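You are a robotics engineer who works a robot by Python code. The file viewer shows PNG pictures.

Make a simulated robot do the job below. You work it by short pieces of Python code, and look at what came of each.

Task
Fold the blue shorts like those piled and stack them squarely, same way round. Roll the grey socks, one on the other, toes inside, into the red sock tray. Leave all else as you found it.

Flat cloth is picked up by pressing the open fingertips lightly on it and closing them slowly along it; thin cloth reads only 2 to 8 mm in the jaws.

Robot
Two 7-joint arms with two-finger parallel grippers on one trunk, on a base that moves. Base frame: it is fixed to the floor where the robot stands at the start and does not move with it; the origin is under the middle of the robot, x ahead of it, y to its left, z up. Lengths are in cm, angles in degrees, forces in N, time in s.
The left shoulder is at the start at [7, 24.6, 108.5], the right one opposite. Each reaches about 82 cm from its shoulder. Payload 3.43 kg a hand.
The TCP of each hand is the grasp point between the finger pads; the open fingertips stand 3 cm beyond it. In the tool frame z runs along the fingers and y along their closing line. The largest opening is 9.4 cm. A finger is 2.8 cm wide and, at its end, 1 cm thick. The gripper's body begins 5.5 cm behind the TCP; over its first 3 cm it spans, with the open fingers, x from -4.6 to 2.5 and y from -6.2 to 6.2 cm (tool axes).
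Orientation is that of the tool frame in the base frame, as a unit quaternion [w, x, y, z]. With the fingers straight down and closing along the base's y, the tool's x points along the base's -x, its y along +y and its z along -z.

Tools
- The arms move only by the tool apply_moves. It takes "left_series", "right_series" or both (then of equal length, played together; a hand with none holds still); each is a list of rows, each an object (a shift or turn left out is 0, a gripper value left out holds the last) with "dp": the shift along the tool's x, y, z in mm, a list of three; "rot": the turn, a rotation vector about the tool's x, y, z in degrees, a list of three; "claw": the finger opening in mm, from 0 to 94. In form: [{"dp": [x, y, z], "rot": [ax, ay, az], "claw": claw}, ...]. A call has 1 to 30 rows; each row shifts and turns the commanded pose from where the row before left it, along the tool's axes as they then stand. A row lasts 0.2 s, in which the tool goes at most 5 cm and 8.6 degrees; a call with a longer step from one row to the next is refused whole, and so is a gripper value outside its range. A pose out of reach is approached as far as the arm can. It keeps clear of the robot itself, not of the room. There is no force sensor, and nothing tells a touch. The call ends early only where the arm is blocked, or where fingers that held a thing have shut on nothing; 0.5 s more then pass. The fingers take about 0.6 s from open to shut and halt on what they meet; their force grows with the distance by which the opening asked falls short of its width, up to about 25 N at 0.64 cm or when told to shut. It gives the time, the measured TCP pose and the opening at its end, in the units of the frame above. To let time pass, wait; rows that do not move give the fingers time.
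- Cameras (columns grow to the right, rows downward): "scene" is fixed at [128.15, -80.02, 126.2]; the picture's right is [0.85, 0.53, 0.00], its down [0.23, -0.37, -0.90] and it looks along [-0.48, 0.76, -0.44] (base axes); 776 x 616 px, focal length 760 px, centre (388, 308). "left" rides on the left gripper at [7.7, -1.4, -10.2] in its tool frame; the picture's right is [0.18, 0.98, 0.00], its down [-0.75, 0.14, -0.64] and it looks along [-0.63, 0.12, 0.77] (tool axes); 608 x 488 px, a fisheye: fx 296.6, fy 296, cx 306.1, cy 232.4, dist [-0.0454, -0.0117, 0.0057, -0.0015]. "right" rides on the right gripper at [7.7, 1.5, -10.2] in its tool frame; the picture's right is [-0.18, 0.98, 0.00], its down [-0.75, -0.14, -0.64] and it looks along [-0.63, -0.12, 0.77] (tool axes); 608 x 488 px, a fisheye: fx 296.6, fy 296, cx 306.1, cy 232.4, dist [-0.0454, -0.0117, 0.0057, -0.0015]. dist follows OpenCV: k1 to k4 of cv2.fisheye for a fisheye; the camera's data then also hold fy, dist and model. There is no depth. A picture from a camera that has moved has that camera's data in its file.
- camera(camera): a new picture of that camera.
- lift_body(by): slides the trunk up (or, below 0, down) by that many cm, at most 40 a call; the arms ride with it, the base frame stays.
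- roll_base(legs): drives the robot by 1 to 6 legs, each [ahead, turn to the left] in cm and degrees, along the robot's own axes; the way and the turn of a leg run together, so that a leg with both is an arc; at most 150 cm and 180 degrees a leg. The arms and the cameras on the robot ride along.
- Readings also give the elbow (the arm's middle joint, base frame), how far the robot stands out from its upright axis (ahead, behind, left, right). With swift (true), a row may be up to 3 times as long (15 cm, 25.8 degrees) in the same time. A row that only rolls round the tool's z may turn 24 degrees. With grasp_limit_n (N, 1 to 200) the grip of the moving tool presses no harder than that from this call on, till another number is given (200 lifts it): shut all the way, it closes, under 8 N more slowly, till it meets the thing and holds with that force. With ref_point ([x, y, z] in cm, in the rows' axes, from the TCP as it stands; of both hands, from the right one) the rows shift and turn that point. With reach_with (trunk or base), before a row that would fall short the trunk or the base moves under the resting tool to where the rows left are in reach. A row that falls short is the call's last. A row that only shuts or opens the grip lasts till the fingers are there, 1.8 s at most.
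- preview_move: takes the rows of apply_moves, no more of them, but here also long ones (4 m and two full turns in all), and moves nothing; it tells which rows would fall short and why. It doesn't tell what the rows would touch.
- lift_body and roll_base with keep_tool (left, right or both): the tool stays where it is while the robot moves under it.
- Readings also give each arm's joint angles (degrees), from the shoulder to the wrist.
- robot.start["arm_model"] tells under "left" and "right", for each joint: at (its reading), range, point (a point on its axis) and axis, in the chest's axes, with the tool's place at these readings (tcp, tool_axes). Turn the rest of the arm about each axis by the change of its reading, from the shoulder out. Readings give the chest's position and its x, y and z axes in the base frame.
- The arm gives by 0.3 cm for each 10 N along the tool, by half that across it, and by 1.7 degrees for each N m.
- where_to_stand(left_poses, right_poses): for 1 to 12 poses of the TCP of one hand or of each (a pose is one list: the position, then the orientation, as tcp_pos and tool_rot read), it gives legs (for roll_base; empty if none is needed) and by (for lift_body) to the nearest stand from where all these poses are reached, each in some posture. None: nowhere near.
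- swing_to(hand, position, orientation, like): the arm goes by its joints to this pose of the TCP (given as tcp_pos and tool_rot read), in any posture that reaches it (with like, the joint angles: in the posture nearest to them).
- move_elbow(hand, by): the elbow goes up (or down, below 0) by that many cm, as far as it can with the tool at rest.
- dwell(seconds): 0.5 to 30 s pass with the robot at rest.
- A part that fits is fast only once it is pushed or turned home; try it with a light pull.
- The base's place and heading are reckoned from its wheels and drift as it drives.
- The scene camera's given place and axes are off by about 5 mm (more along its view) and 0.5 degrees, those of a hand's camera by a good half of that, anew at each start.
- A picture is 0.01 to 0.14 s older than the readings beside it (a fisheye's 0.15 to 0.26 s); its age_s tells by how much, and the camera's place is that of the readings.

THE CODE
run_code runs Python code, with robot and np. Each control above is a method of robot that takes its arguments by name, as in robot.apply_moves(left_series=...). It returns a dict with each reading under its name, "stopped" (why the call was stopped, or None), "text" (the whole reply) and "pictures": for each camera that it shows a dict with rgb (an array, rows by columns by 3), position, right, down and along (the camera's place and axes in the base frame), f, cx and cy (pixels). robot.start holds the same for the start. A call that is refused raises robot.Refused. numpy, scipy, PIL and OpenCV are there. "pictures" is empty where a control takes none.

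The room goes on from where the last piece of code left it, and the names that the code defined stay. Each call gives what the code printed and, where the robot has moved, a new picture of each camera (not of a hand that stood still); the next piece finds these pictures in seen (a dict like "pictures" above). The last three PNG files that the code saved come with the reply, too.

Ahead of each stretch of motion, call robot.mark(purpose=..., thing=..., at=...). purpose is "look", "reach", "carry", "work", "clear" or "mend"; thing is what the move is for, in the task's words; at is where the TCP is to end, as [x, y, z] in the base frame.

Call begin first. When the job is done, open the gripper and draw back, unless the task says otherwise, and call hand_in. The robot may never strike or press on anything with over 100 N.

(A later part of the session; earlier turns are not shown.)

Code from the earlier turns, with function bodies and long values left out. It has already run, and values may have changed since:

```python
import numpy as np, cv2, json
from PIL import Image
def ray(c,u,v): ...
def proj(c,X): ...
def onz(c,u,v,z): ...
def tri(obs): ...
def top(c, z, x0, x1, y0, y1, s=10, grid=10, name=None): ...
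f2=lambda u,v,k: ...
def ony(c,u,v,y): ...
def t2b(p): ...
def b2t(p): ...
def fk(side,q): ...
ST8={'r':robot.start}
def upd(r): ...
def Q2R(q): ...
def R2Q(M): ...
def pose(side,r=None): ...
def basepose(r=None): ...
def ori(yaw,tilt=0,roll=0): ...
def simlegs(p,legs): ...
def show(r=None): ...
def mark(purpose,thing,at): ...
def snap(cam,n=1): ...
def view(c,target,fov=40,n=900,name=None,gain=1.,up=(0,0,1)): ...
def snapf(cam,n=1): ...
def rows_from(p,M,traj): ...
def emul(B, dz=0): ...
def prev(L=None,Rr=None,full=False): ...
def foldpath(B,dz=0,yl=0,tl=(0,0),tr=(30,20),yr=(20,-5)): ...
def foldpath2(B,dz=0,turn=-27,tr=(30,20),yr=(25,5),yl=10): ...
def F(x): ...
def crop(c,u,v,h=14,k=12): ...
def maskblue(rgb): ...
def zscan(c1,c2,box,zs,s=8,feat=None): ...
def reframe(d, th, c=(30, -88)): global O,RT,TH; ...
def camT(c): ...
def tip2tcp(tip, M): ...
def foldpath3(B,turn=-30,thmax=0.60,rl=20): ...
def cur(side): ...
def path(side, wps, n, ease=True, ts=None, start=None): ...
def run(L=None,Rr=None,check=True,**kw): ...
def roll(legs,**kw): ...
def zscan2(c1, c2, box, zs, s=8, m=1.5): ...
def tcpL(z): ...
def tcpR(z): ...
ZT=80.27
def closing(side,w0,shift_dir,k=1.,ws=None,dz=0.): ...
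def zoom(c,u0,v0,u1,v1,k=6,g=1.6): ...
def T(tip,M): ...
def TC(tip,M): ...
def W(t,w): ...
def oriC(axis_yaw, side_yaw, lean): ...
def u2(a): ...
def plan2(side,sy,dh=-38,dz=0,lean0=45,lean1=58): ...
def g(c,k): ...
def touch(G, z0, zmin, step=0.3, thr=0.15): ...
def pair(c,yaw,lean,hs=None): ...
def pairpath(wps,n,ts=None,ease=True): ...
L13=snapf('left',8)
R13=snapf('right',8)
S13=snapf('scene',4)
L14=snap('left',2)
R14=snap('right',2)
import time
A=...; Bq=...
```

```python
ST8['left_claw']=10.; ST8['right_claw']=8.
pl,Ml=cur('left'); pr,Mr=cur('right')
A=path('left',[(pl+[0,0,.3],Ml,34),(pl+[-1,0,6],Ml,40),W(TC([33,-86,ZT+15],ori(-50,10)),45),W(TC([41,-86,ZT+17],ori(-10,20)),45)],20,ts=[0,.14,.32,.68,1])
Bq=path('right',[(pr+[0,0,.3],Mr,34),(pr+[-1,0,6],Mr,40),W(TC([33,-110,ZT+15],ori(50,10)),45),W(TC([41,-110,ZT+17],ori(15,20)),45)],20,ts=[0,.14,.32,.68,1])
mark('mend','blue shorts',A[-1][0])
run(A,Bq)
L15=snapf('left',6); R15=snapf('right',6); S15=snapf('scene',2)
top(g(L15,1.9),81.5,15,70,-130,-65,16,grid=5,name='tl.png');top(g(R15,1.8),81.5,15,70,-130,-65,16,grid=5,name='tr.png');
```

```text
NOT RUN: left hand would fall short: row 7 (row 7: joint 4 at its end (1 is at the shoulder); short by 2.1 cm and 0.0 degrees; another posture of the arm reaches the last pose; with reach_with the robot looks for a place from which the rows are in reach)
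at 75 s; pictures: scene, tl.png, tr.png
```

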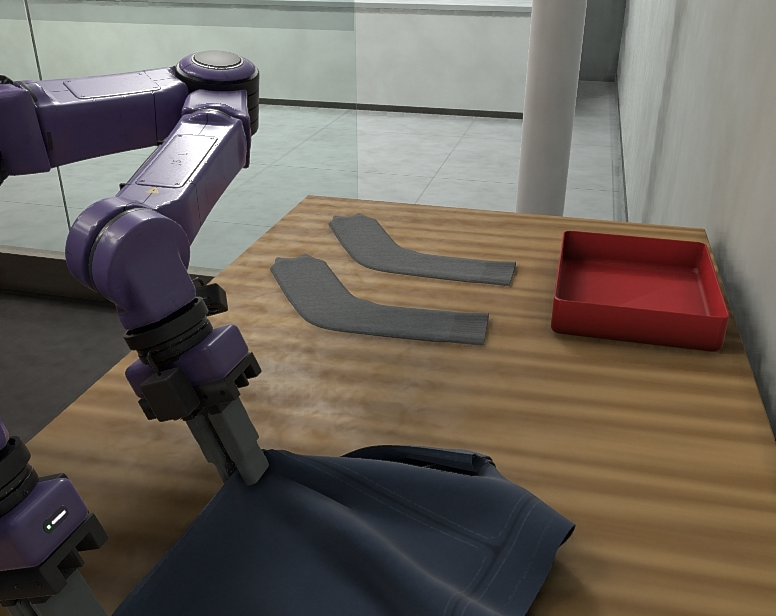

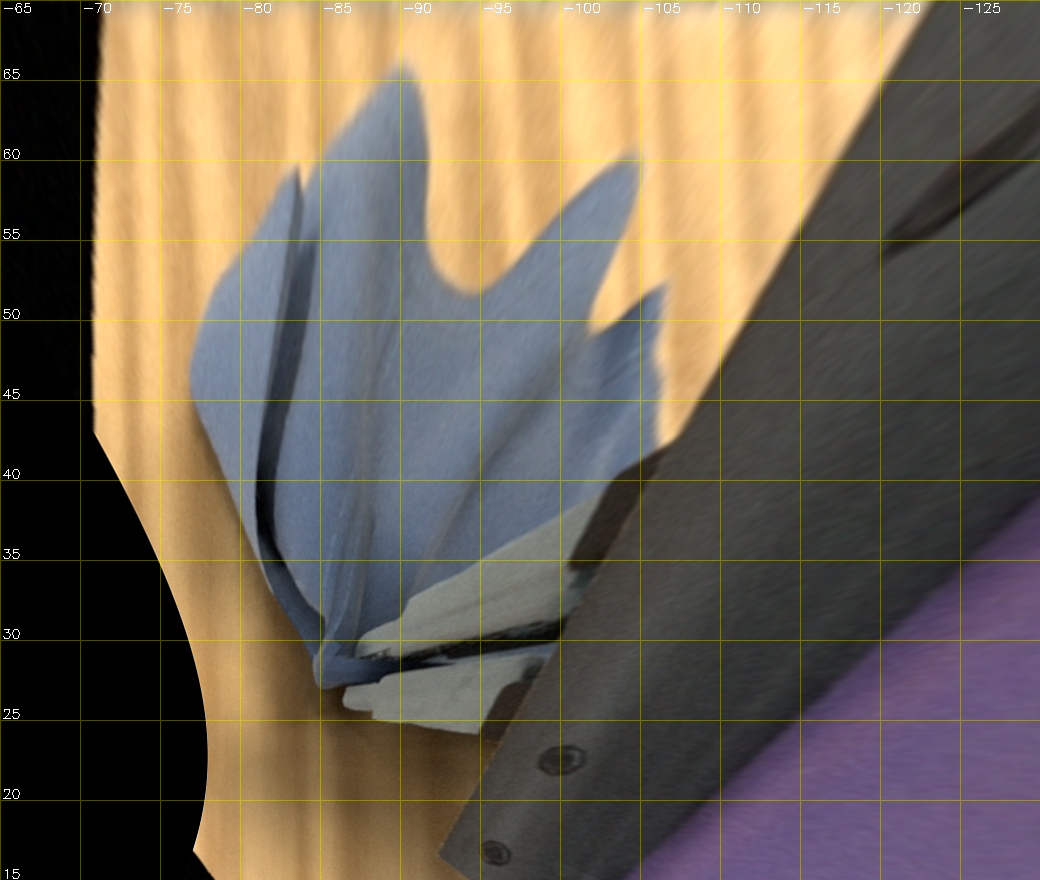

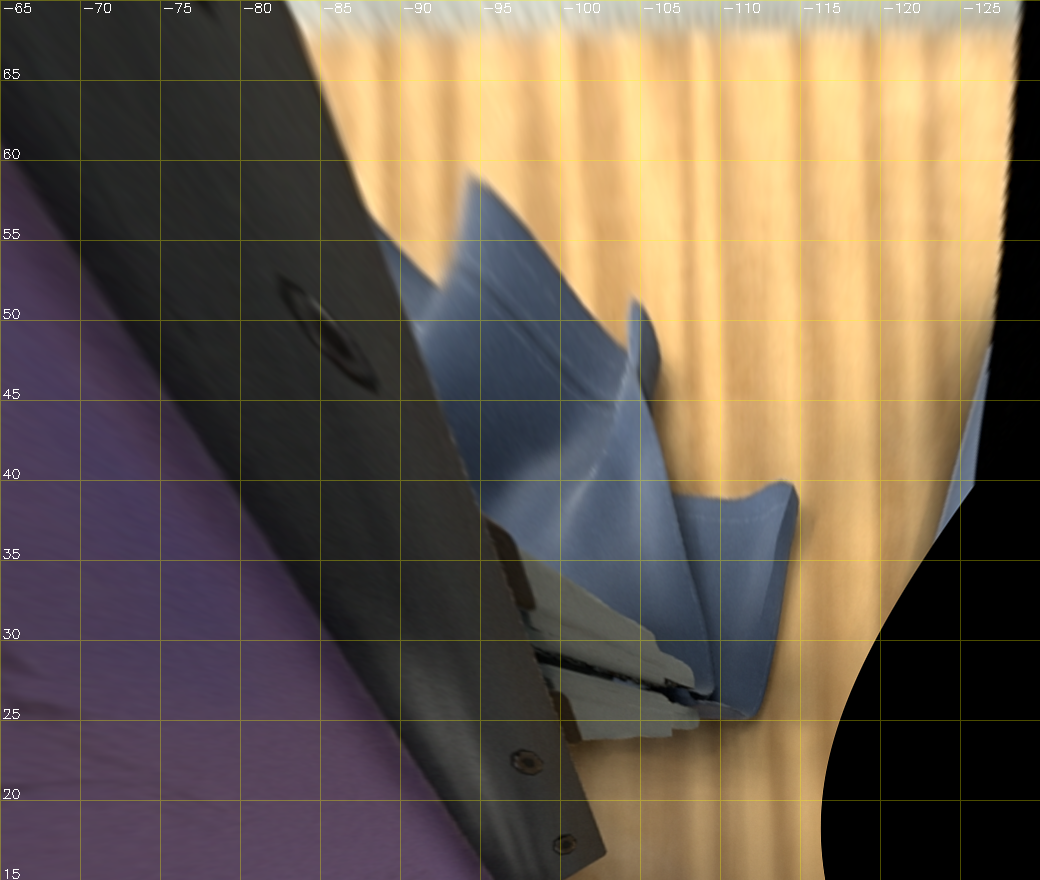

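```python
A=path('left',[(pl+[0,0,.3],Ml,34),W(TC([27,-87,ZT+8.5],oriC(-3.5,-88,14)),40),W(TC([35,-86,ZT+15],ori(-50,10)),45),W(TC([44,-86,ZT+18],ori(-10,20)),45)],20,ts=[0,.14,.32,.68,1])
Bq=path('right',[(pr+[0,0,.3],Mr,34),W(TC([26,-108,ZT+8.5],oriC(-3.5,88,14)),40),W(TC([34,-110,ZT+15],ori(50,10)),45),W(TC([44,-110,ZT+18],ori(15,20)),45)],20,ts=[0,.14,.32,.68,1])
mark('mend','blue shorts',A[-1][0])
if run(A,Bq):
    L15=snapf('left',6); R15=snapf('right',6); S15=snapf('scene',2)
    top(g(L15,1.9),81.5,15,70,-130,-65,16,grid=5,name='tl.png');top(g(R15,1.8),81.5,15,70,-130,-65,16,grid=5,name='tr.png');
```

```text
left err [-0.02  0.14 -0.05] 0.26
right err [ 0.07  0.02 -0.17] 0.36
t 80.3 stopped None base [ -11.6 -103.1    4.8] chest z 108.43
left [ 42.97 -85.69 101.04] z [ 0.34 -0.06 -0.94] y [ 0.17  0.99 -0.  ] w 4.37 q [116.4, 40.0, 74.8, 99.7, -57.7, -88.5, 70.4] elbow [ 14. -60. 118.]
right [  43.08 -110.25  100.92] z [ 0.32  0.09 -0.94] y [-0.26  0.97  0.  ] w 4.41 q [123.5, 37.5, 67.7, 103.1, -55.8, -84.4, 76.5] elbow [  20. -141.  121.]
at 80 s; pictures: scene, right, left, tl.png, tr.png
```

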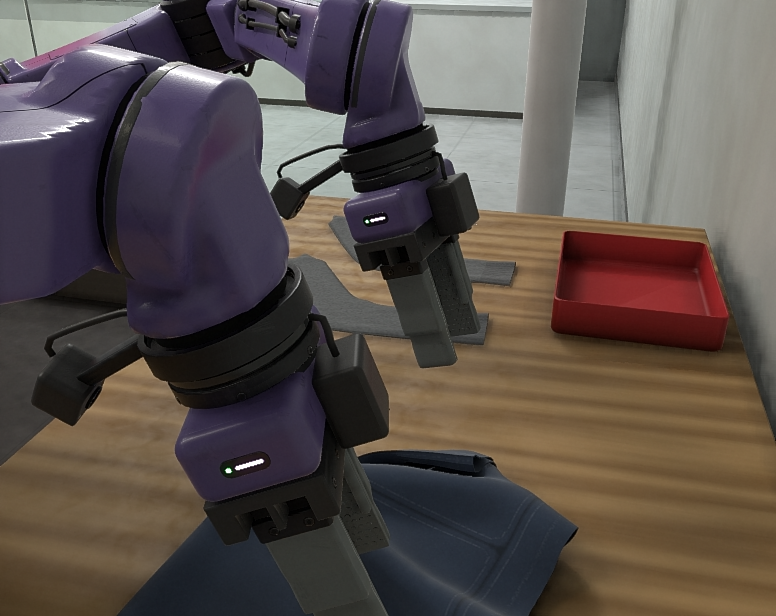

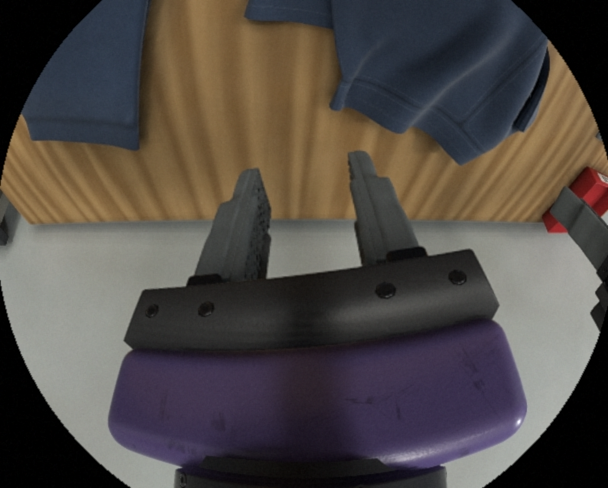

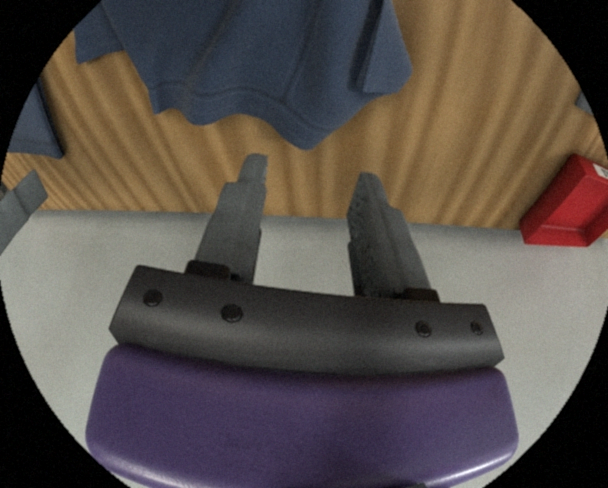

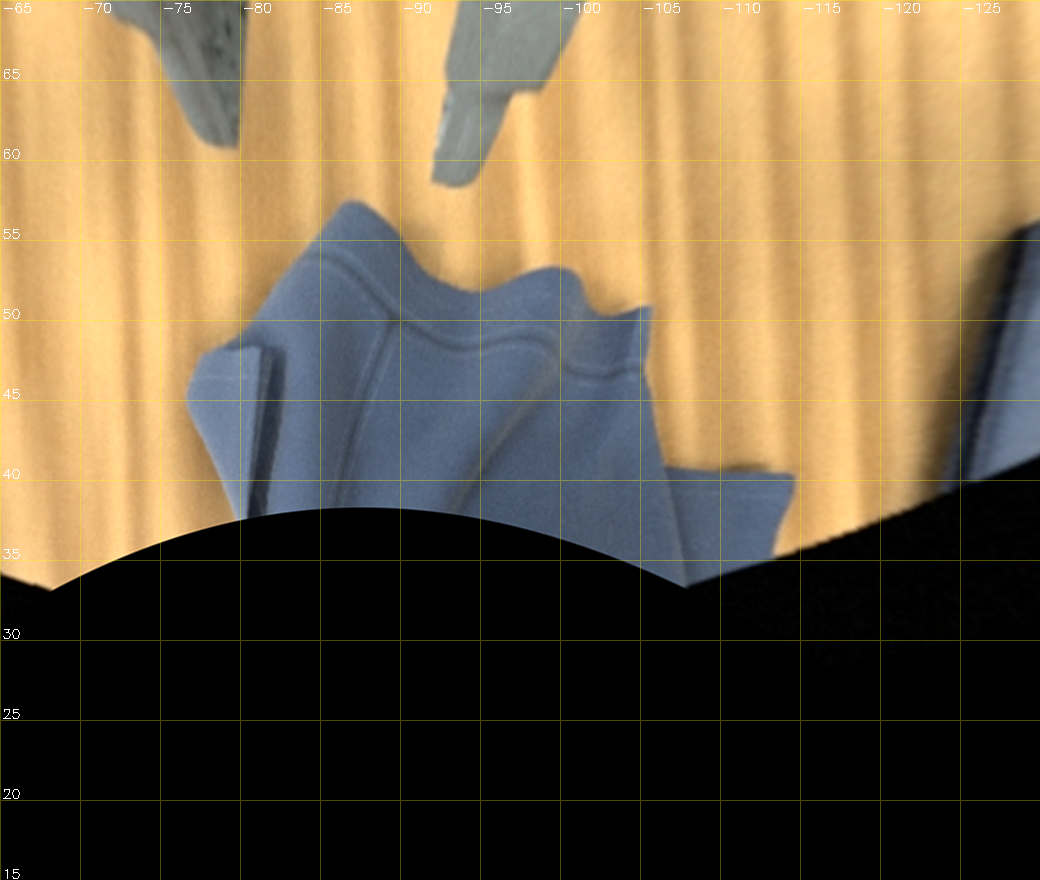

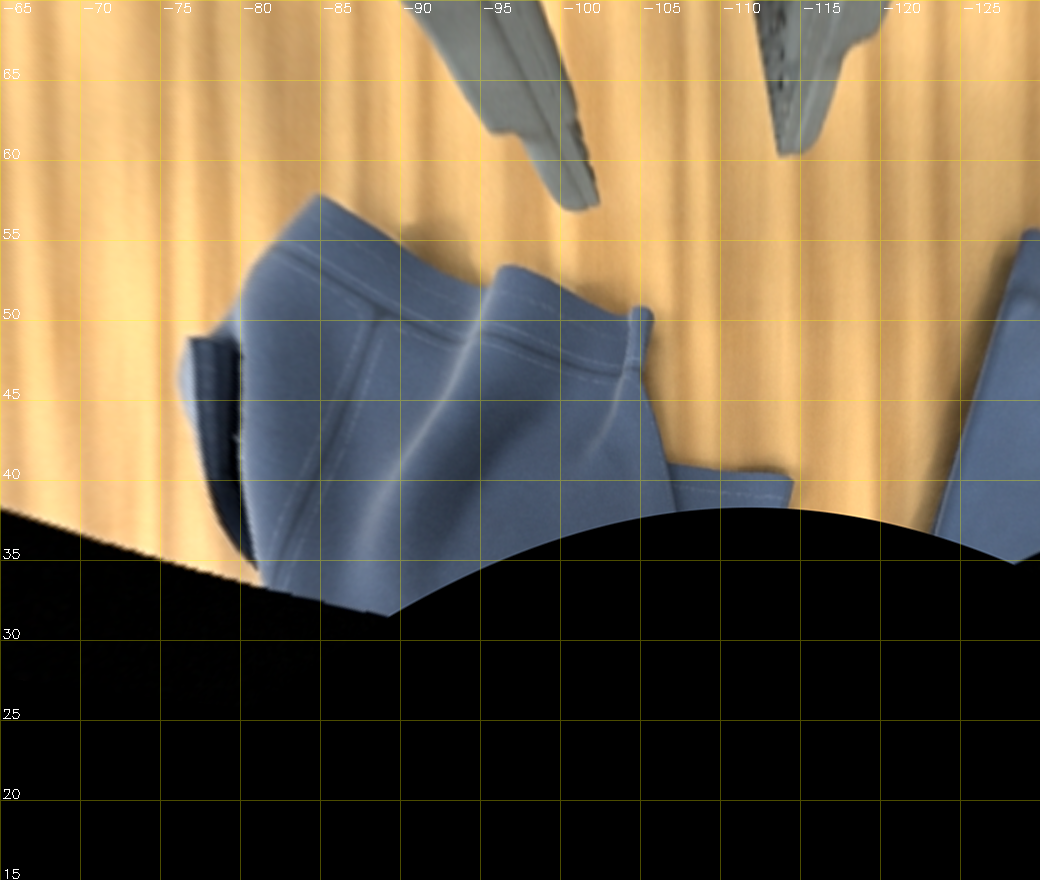

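```python
Image.fromarray(np.vstack([zoom(R15,300,50,420,130,10,2.2),zoom(L15,120,60,240,140,10,2.4)])).save('c.png')
```

```text
at 80 s; pictures: c.png
```

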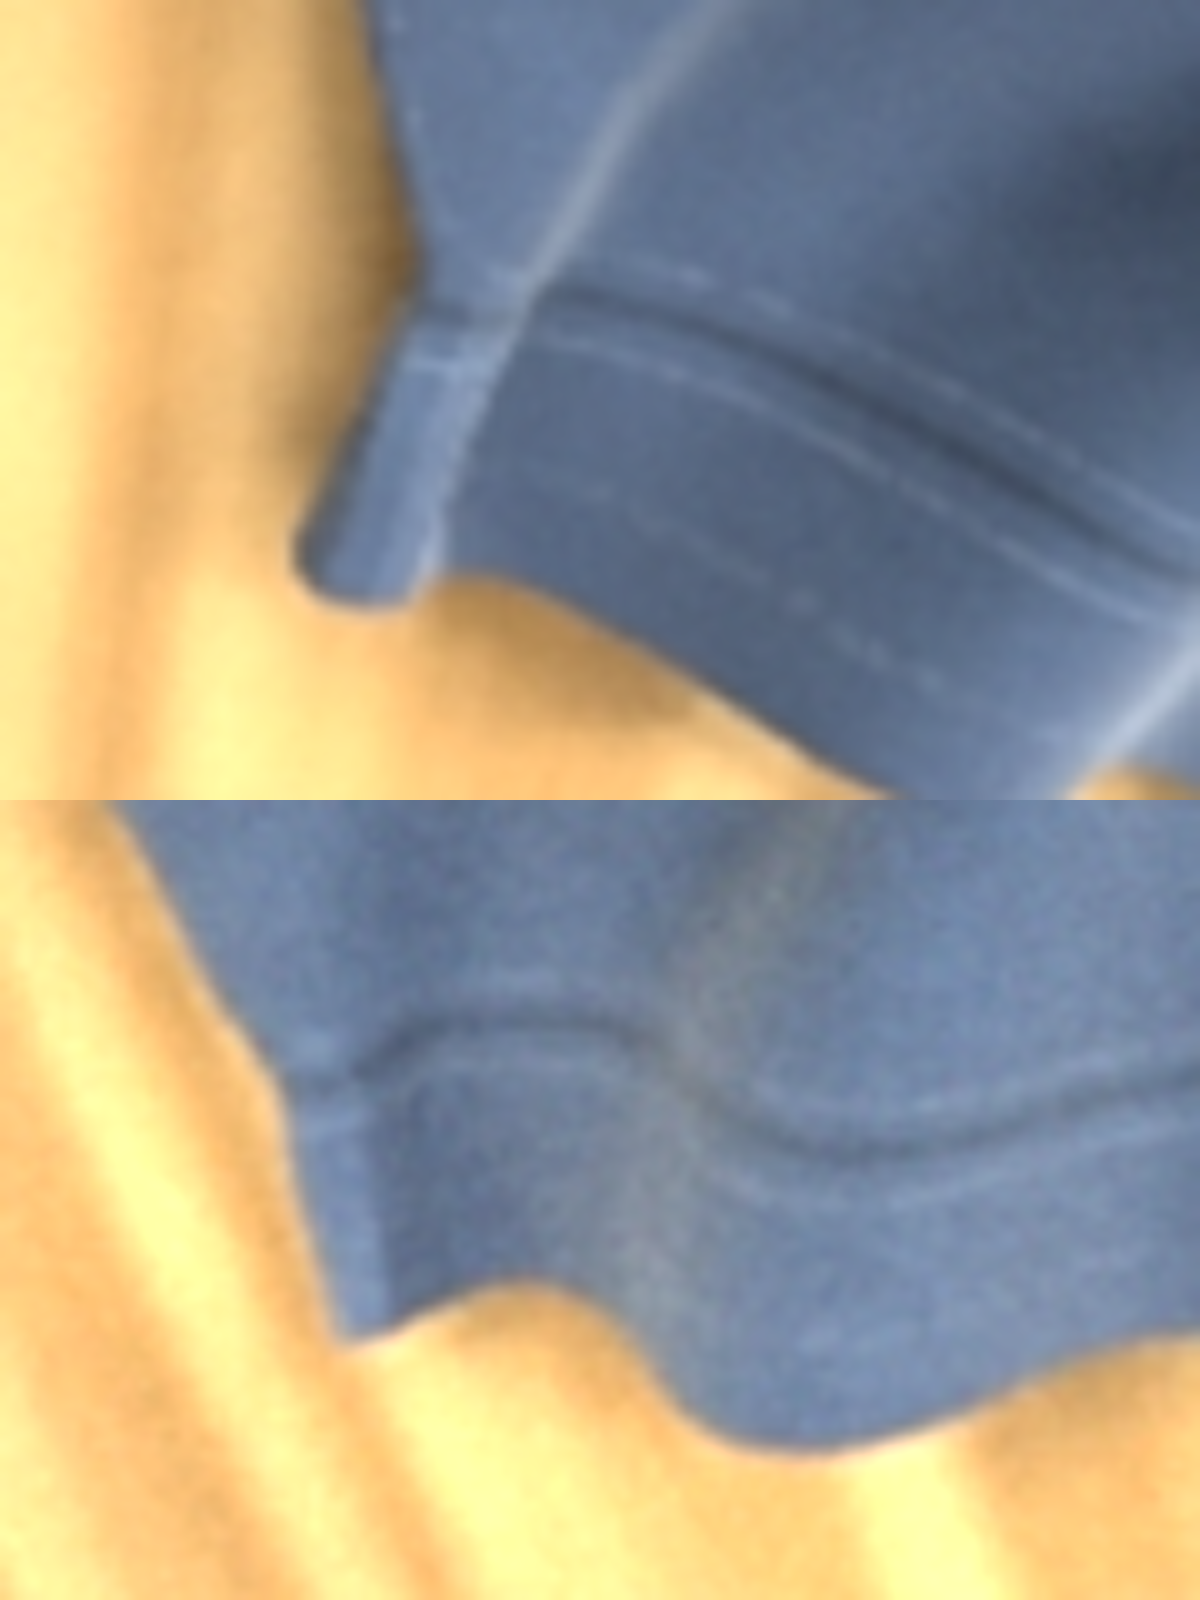

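```python
a1=tri([(R15,336.5,110),(L15,155,114)]); a2=tri([(R15,346.5,81.5),(L15,151.5,87.7)]); print(a1,a2)
hc=(a1[0]+a2[0])/2
ML=ori(-6,18); gL=[hc[0]-.9,hc[1]+.2]
A=path('left',[W(T([gL[0]-1,gL[1]+3,ZT+9],ML),42),W(T([gL[0],gL[1],ZT+4],ML),40),W(T([*gL,ZT+.35],ML),40)],15)
Bq=path('right',[W(TC([42,-124,ZT+17],ori(25,15)),44)],15)
mark('mend','blue shorts',A[-1][0])
run(A,Bq)
```

```text
(array([  50.44, -105.09,   82.07]), array([0.03, 0.03])) (array([  46.85, -104.54,   81.65]), array([0.04, 0.04]))
left err [-0.01  0.08 -0.02] 0.34
right err [ 0.07  0.08 -0.15] 0.26
t 83.8 stopped None base [ -11.6 -103.1    4.8] chest z 108.51
left [  47.99 -104.56   83.84] z [ 0.31 -0.03 -0.95] y [0.1  0.99 0.  ] w 4.07 q [96.5, 0.1, 68.5, 65.8, -70.1, -74.2, 78.5] elbow [ 22. -78. 111.]
right [  41.37 -124.25  100.02] z [ 0.23  0.11 -0.97] y [-0.42  0.91  0.  ] w 4.41 q [125.1, 61.7, 65.6, 110.0, -51.3, -92.5, 52.9] elbow [  13. -150.  117.]
at 84 s; pictures: scene, right, left
```

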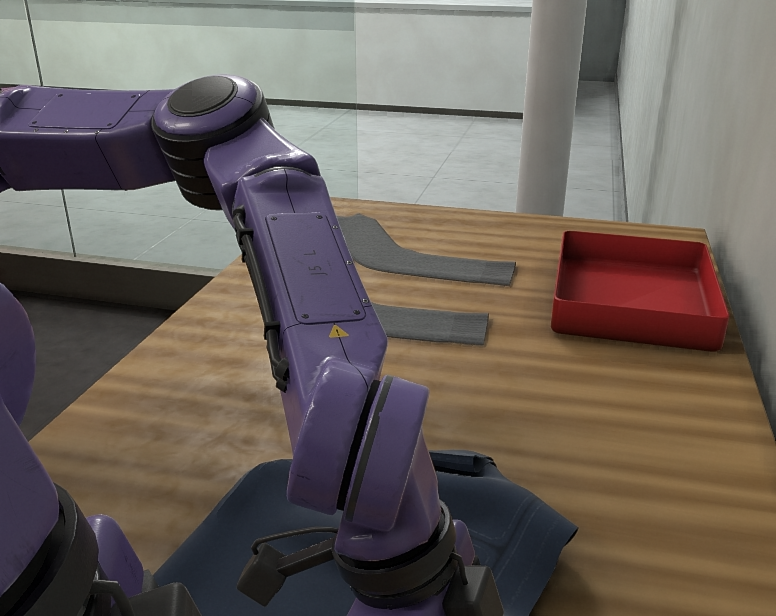

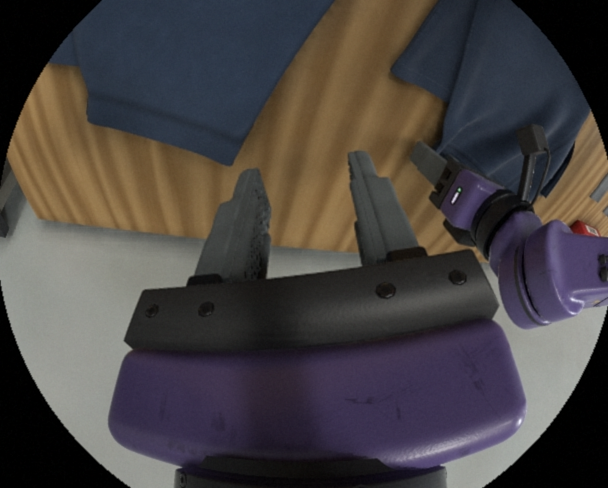

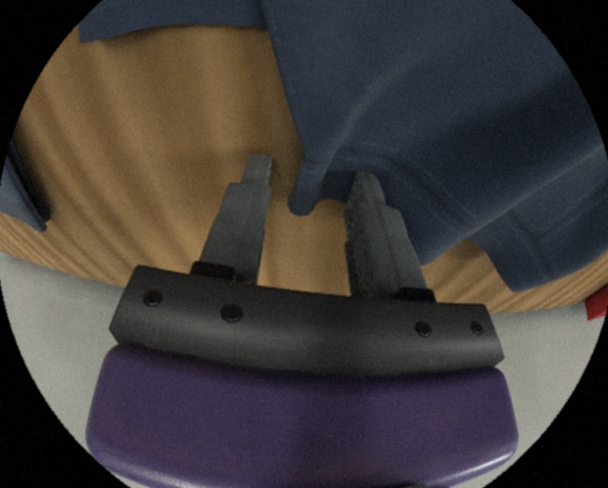

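```python
R16=snap('right',6)
mark('mend','blue shorts',[55,-65,100])
r=run(closing('left',40,[0,0,0],ws=[34,28,22,16,10,0,0],dz=-.25),check=False)
A=path('left',[T([49,-103,ZT+7],ori(-5,20)),T([52,-90,ZT+19],ori(0,28)),T([55,-74,ZT+19],ori(3,33)),T([56,-63,ZT+13],ori(5,35))],22)
run(A)
R17=snapf('right',6); S17=snapf('scene',2)
top(g(R17,1.8),81.,15,70,-130,-55,14,grid=5,name='tr.png');
```

```text
left err [-0.06  0.06  0.01] 0.35
t 86.5 stopped None base [ -11.6 -103.1    4.8] chest z 108.55
left [  47.94 -104.59   83.62] z [ 0.31 -0.03 -0.95] y [0.1  0.99 0.01] w 0.83 q [95.5, 0.3, 69.5, 65.7, -71.2, -75.0, 78.8] elbow [ 22. -78. 110.]
right [  41.35 -124.28  100.03] z [ 0.23  0.11 -0.97] y [-0.42  0.91  0.  ] w 4.41 q [125.1, 61.7, 65.5, 110.1, -51.4, -92.5, 52.9] elbow [  13. -150.  117.]
left err [-0.11  0.13 -0.06] 0.35
t 91.5 stopped None base [ -11.6 -103.1    4.8] chest z 108.44
left [ 55.2  -62.93  96.38] z [ 0.57  0.05 -0.82] y [-0.09  1.    0.  ] w 0.79 q [104.3, 50.7, 74.3, 75.9, -78.8, -65.9, 47.6] elbow [ 12. -56. 113.]
right [  41.37 -124.27  100.03] z [ 0.23  0.11 -0.97] y [-0.42  0.91  0.  ] w 4.41 q [125.2, 61.7, 65.6, 110.0, -51.2, -92.6, 53.0] elbow [  13. -150.  117.]
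at 92 s; pictures: scene, left, tr.png
```

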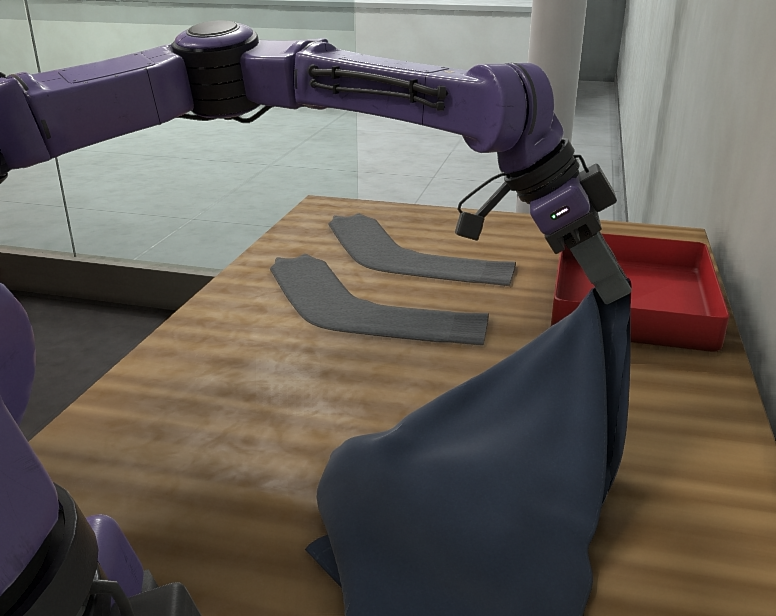

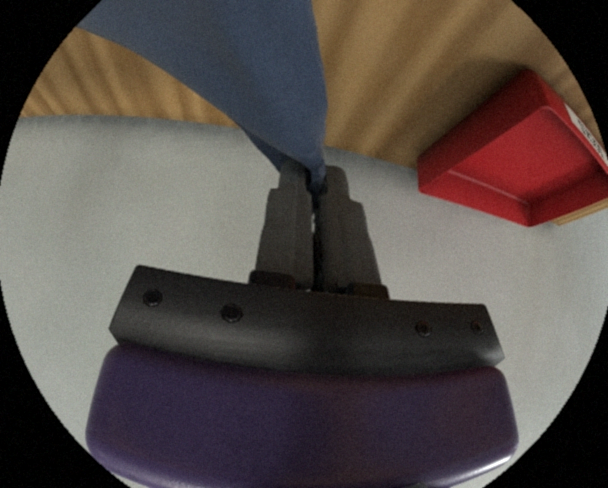

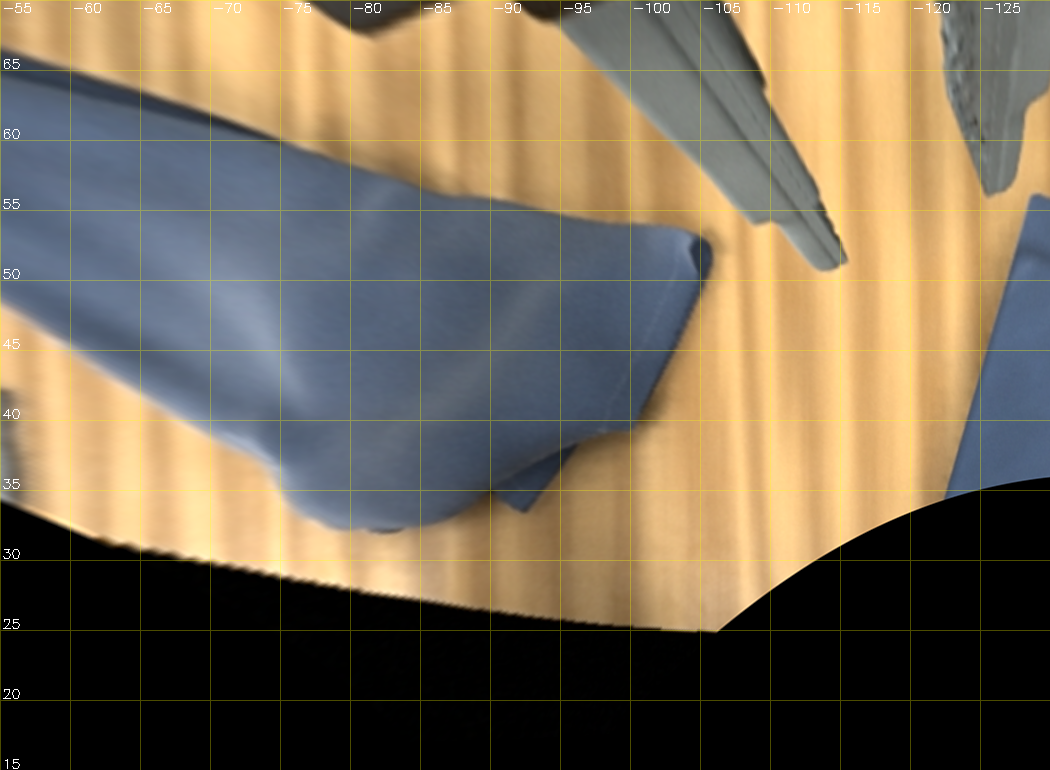

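```python
S17=snapf('scene',4); R17=snapf('right',8)
Image.fromarray(zoom(S17,280,250,680,616,3,2.8)).save('c.png')
view(g(R17,2.2),[46,-84,84],70,1300,'v.png');
```

```text
at 92 s; pictures: c.png, v.png
```

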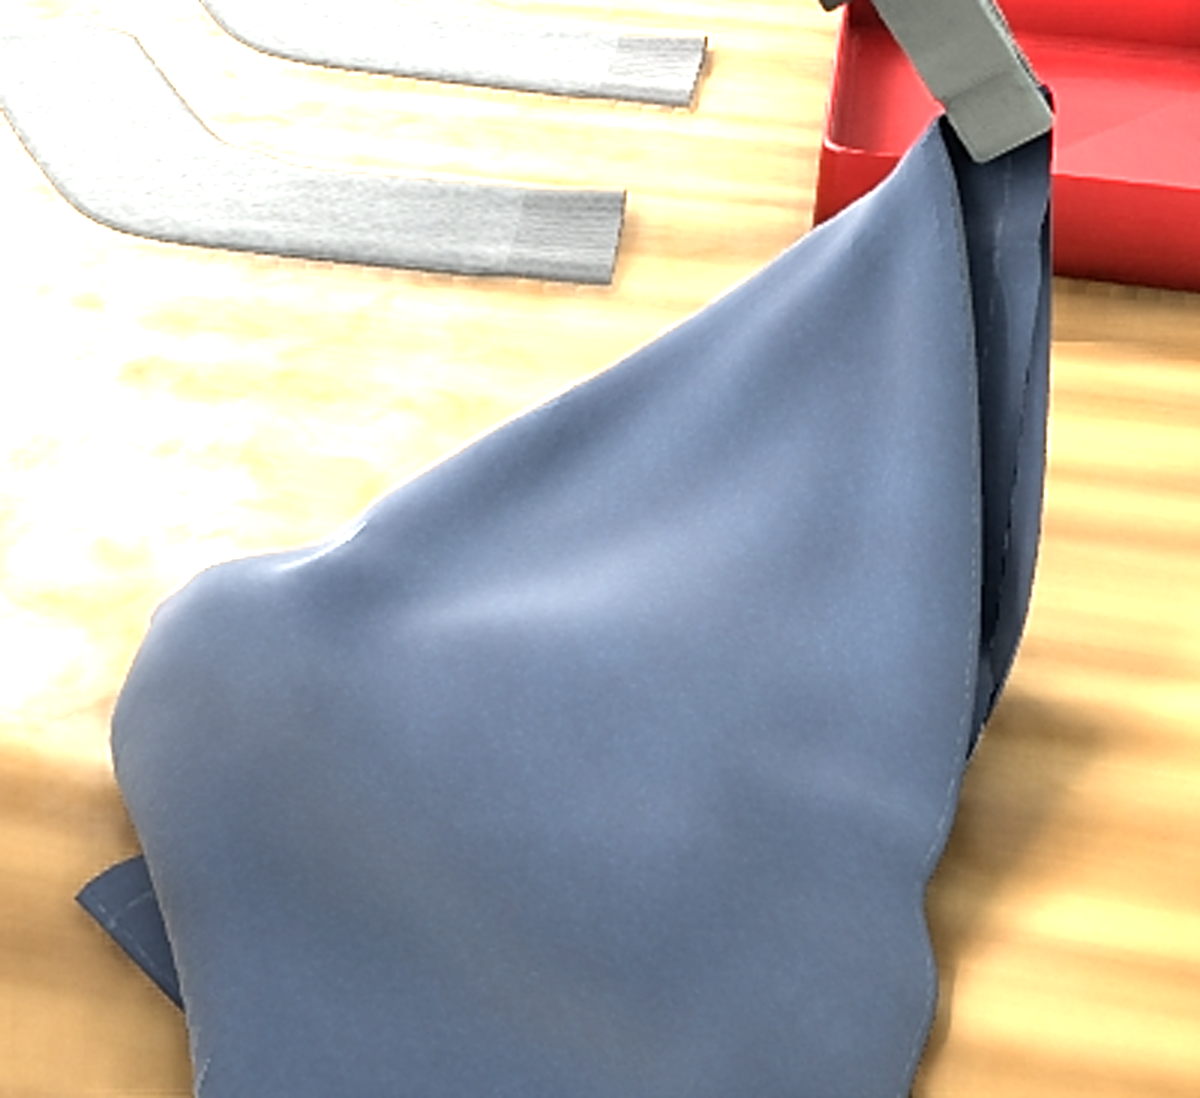

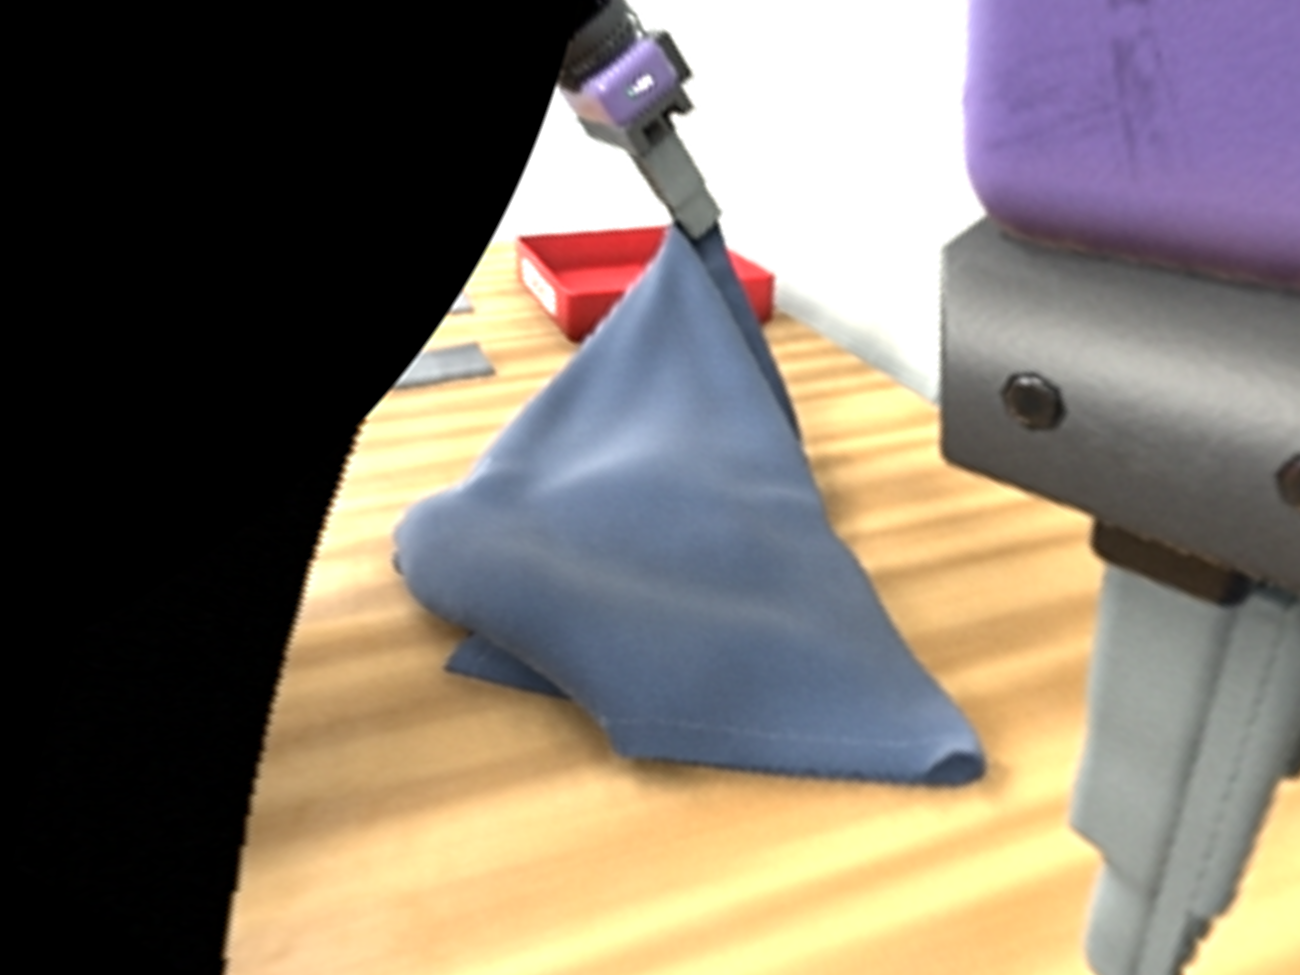

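```python
A=path('left',[T([53,-69,ZT+26],ori(3,48)),T([48,-78,ZT+40],ori(0,62)),T([46,-81,ZT+49],ori(0,70))],18)
mark('mend','blue shorts',A[-1][0])
run(A)
S18=snapf('scene',3); R18=snapf('right',6)
Image.fromarray(zoom(S18,250,0,680,616,2,2.8)).save('c.png')
view(g(R18,2.2),[46,-82,92],70,1300,'v.png');
```

```text
left err [-0.07 -0.01 -0.07] 0.29
t 95.8 stopped None base [ -11.6 -103.1    4.8] chest z 108.5
left [ 43.54 -81.01 131.4 ] z [ 0.94  0.   -0.34] y [-0.  1.  0.] w 0.33 q [135.3, 48.3, 86.8, 102.4, -85.3, -82.3, 79.0] elbow [  7. -57. 124.]
right [  41.37 -124.27  100.03] z [ 0.23  0.11 -0.97] y [-0.42  0.91  0.  ] w 4.41 q [125.1, 61.7, 65.6, 110.0, -51.3, -92.6, 52.9] elbow [  13. -150.  117.]
at 96 s; pictures: scene, left, c.png, v.png
```

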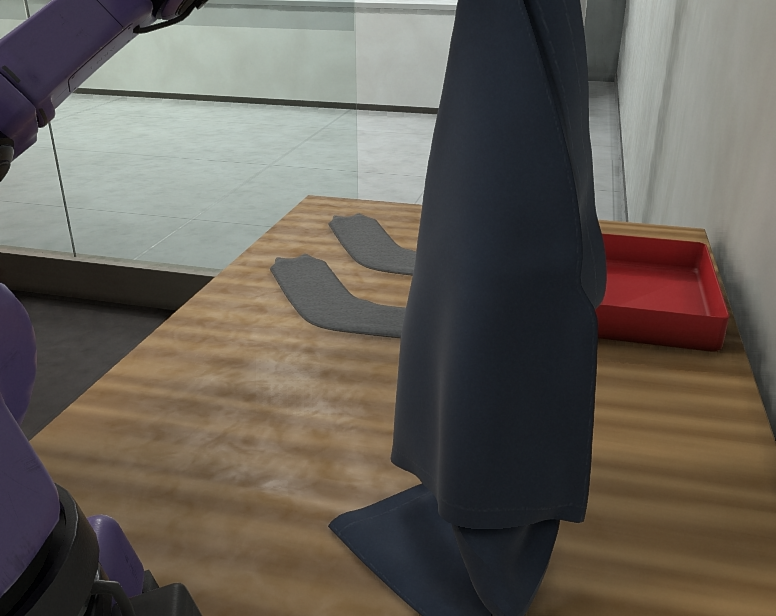

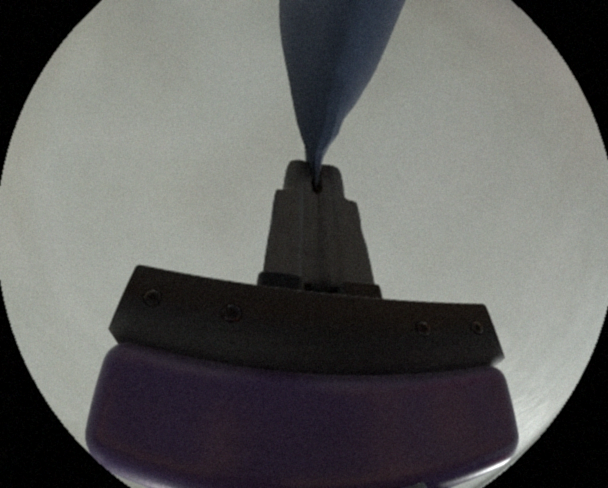

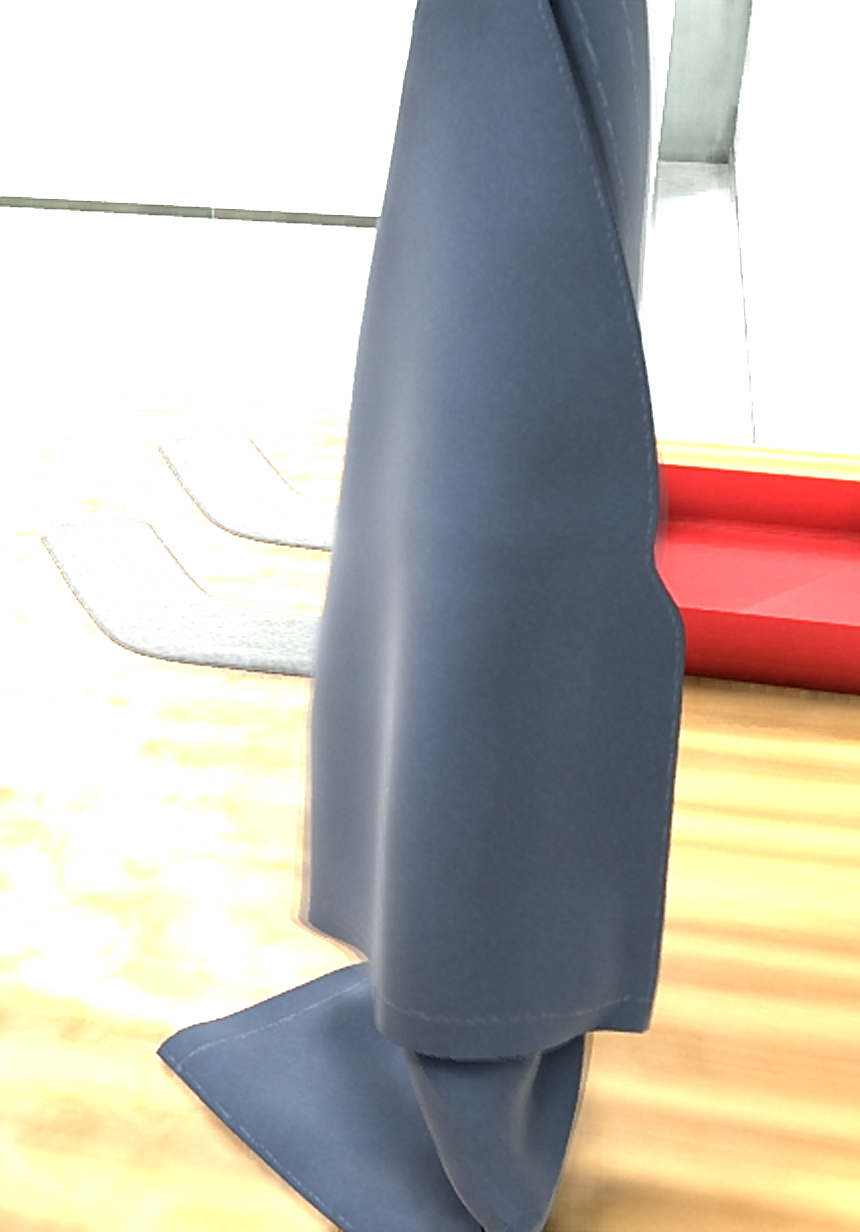

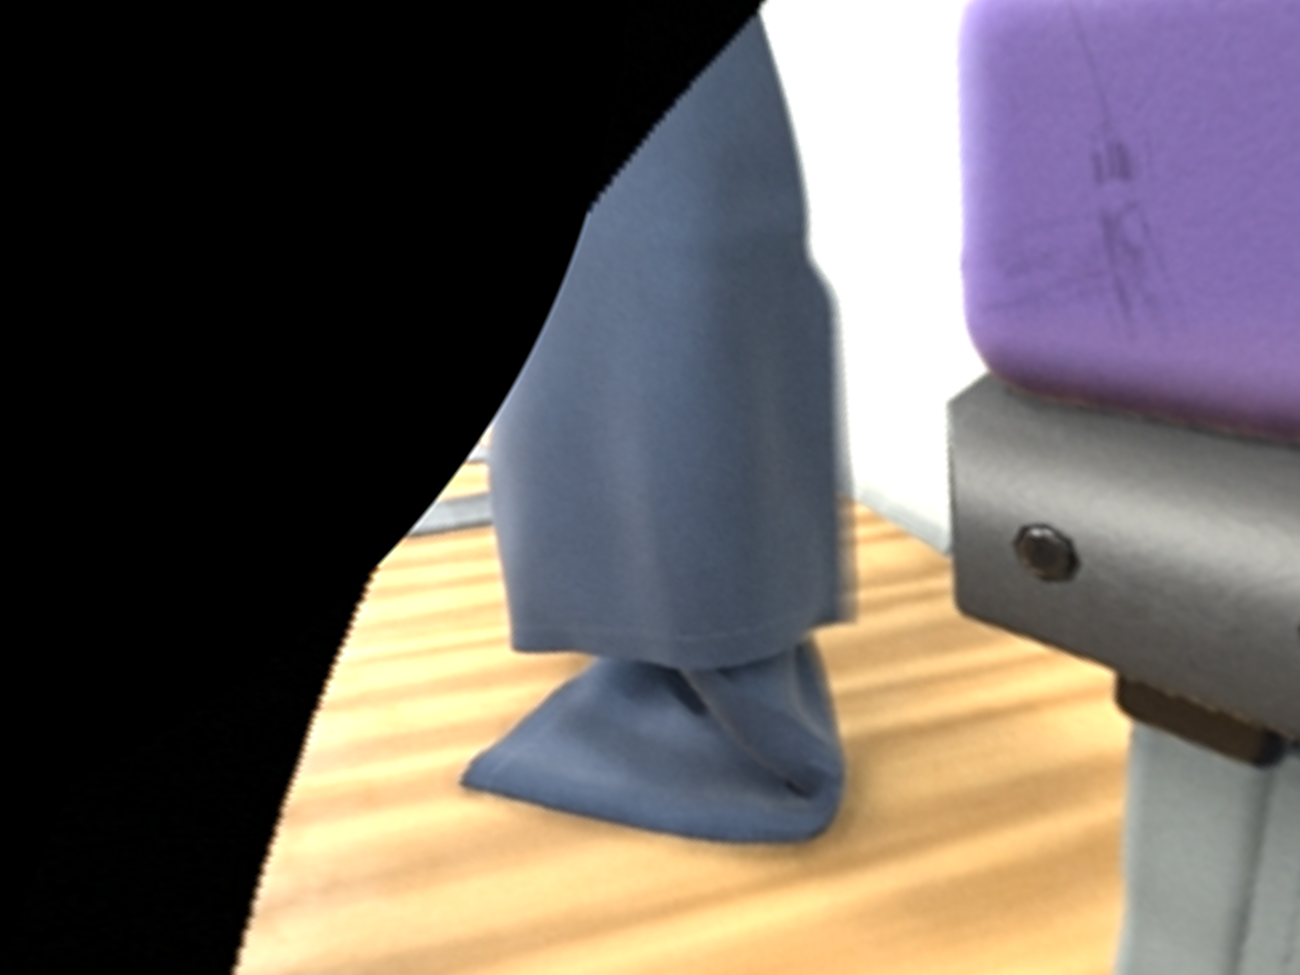

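```python
L18=snapf('left',8); r=upd(robot.camera(camera='scene')) if False else None
rr=robot.camera(camera='scene'); print({k:v for k,v in rr.items() if k not in('pictures','text')})
Image.fromarray(zoom(L18,240,60,400,220,7,2.4)).save('c.png')
```

```text
{'stopped': None, 'taken': ''}
at 99 s; pictures: c.png
```

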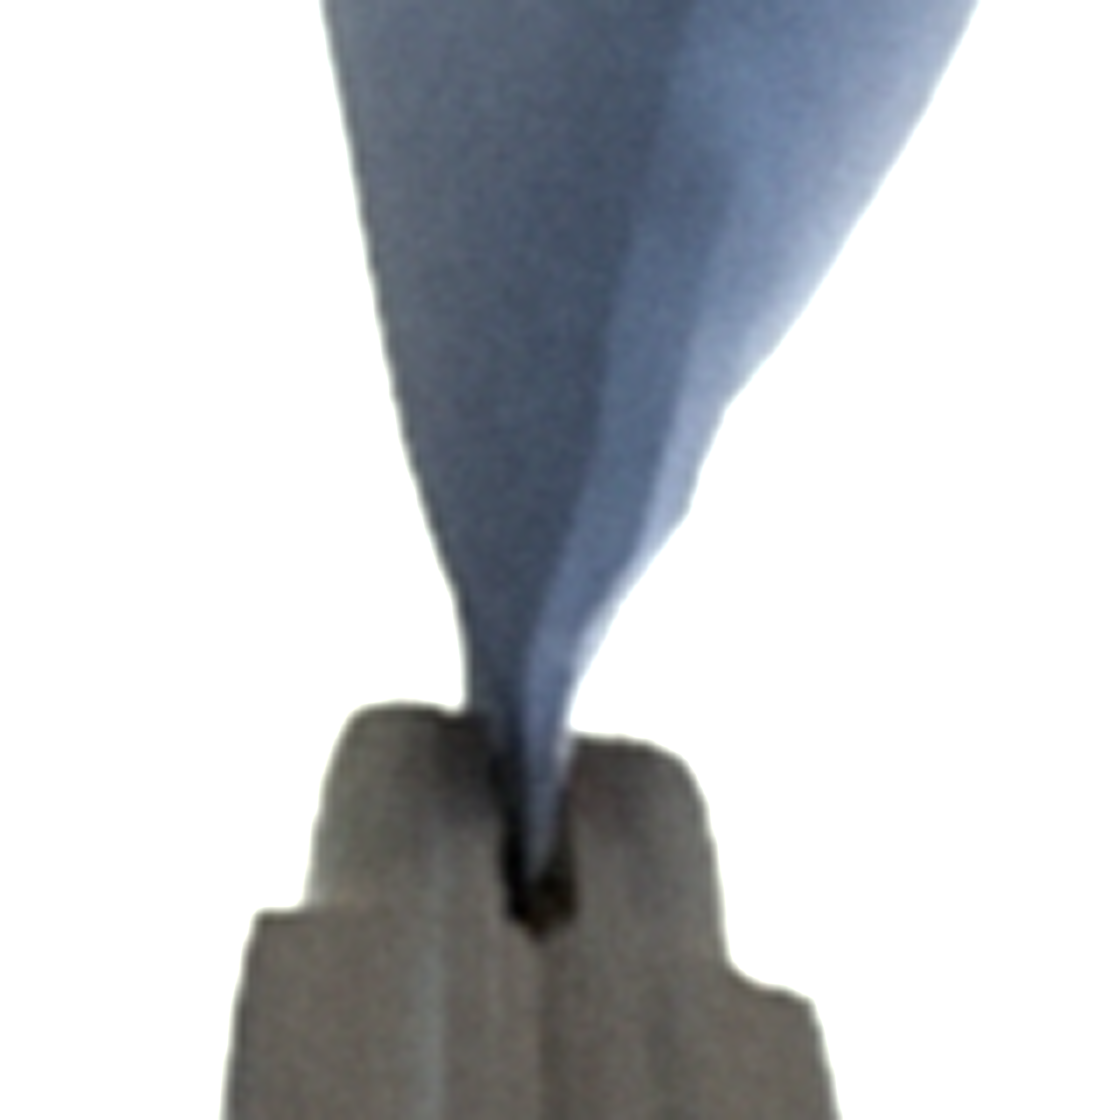

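```python
A=path('left',[T([44,-81,ZT+49.5],ori(-50,70)),T([41,-81,ZT+50],ori(-105,70))],20)
Bq=path('right',[W(TC([38,-116,ZT+18],ori(50,45)),60),W(TC([35,-108,ZT+18],ori(72,68)),70)],20)
mark('mend','blue shorts',Bq[-1][0])
if run(A,Bq):
    time.sleep(1.5)
    S19=snapf('scene',1); R19=snapf('right',3)
    Image.fromarray(zoom(S19,200,0,680,616,2,2.8)).save('c.png')
    Image.fromarray(zoom(R19,130,0,480,260,4,2.4)).save('v.png')
```

```text
left err [-0.07  0.02 -0.07] 2.56
right err [ 0.06  0.03 -0.1 ] 0.48
t 103.9 stopped None base [ -11.6 -103.1    4.8] chest z 108.52
left [ 41.55 -78.67 132.4 ] z [-0.2  -0.92 -0.34] y [ 0.98 -0.22 -0.  ] w 0.31 q [115.9, 20.9, 112.3, 19.0, 43.8, -163.3, 11.1] elbow [ 17. -68. 122.]
right [  34.2  -110.61   99.29] z [ 0.29  0.88 -0.38] y [-0.95  0.31  0.01] w 7.01 q [103.2, 77.7, 72.3, 131.1, -46.4, -25.1, -35.1] elbow [   8. -154.  110.]
at 106 s; pictures: scene, right, left, c.png, v.png
```

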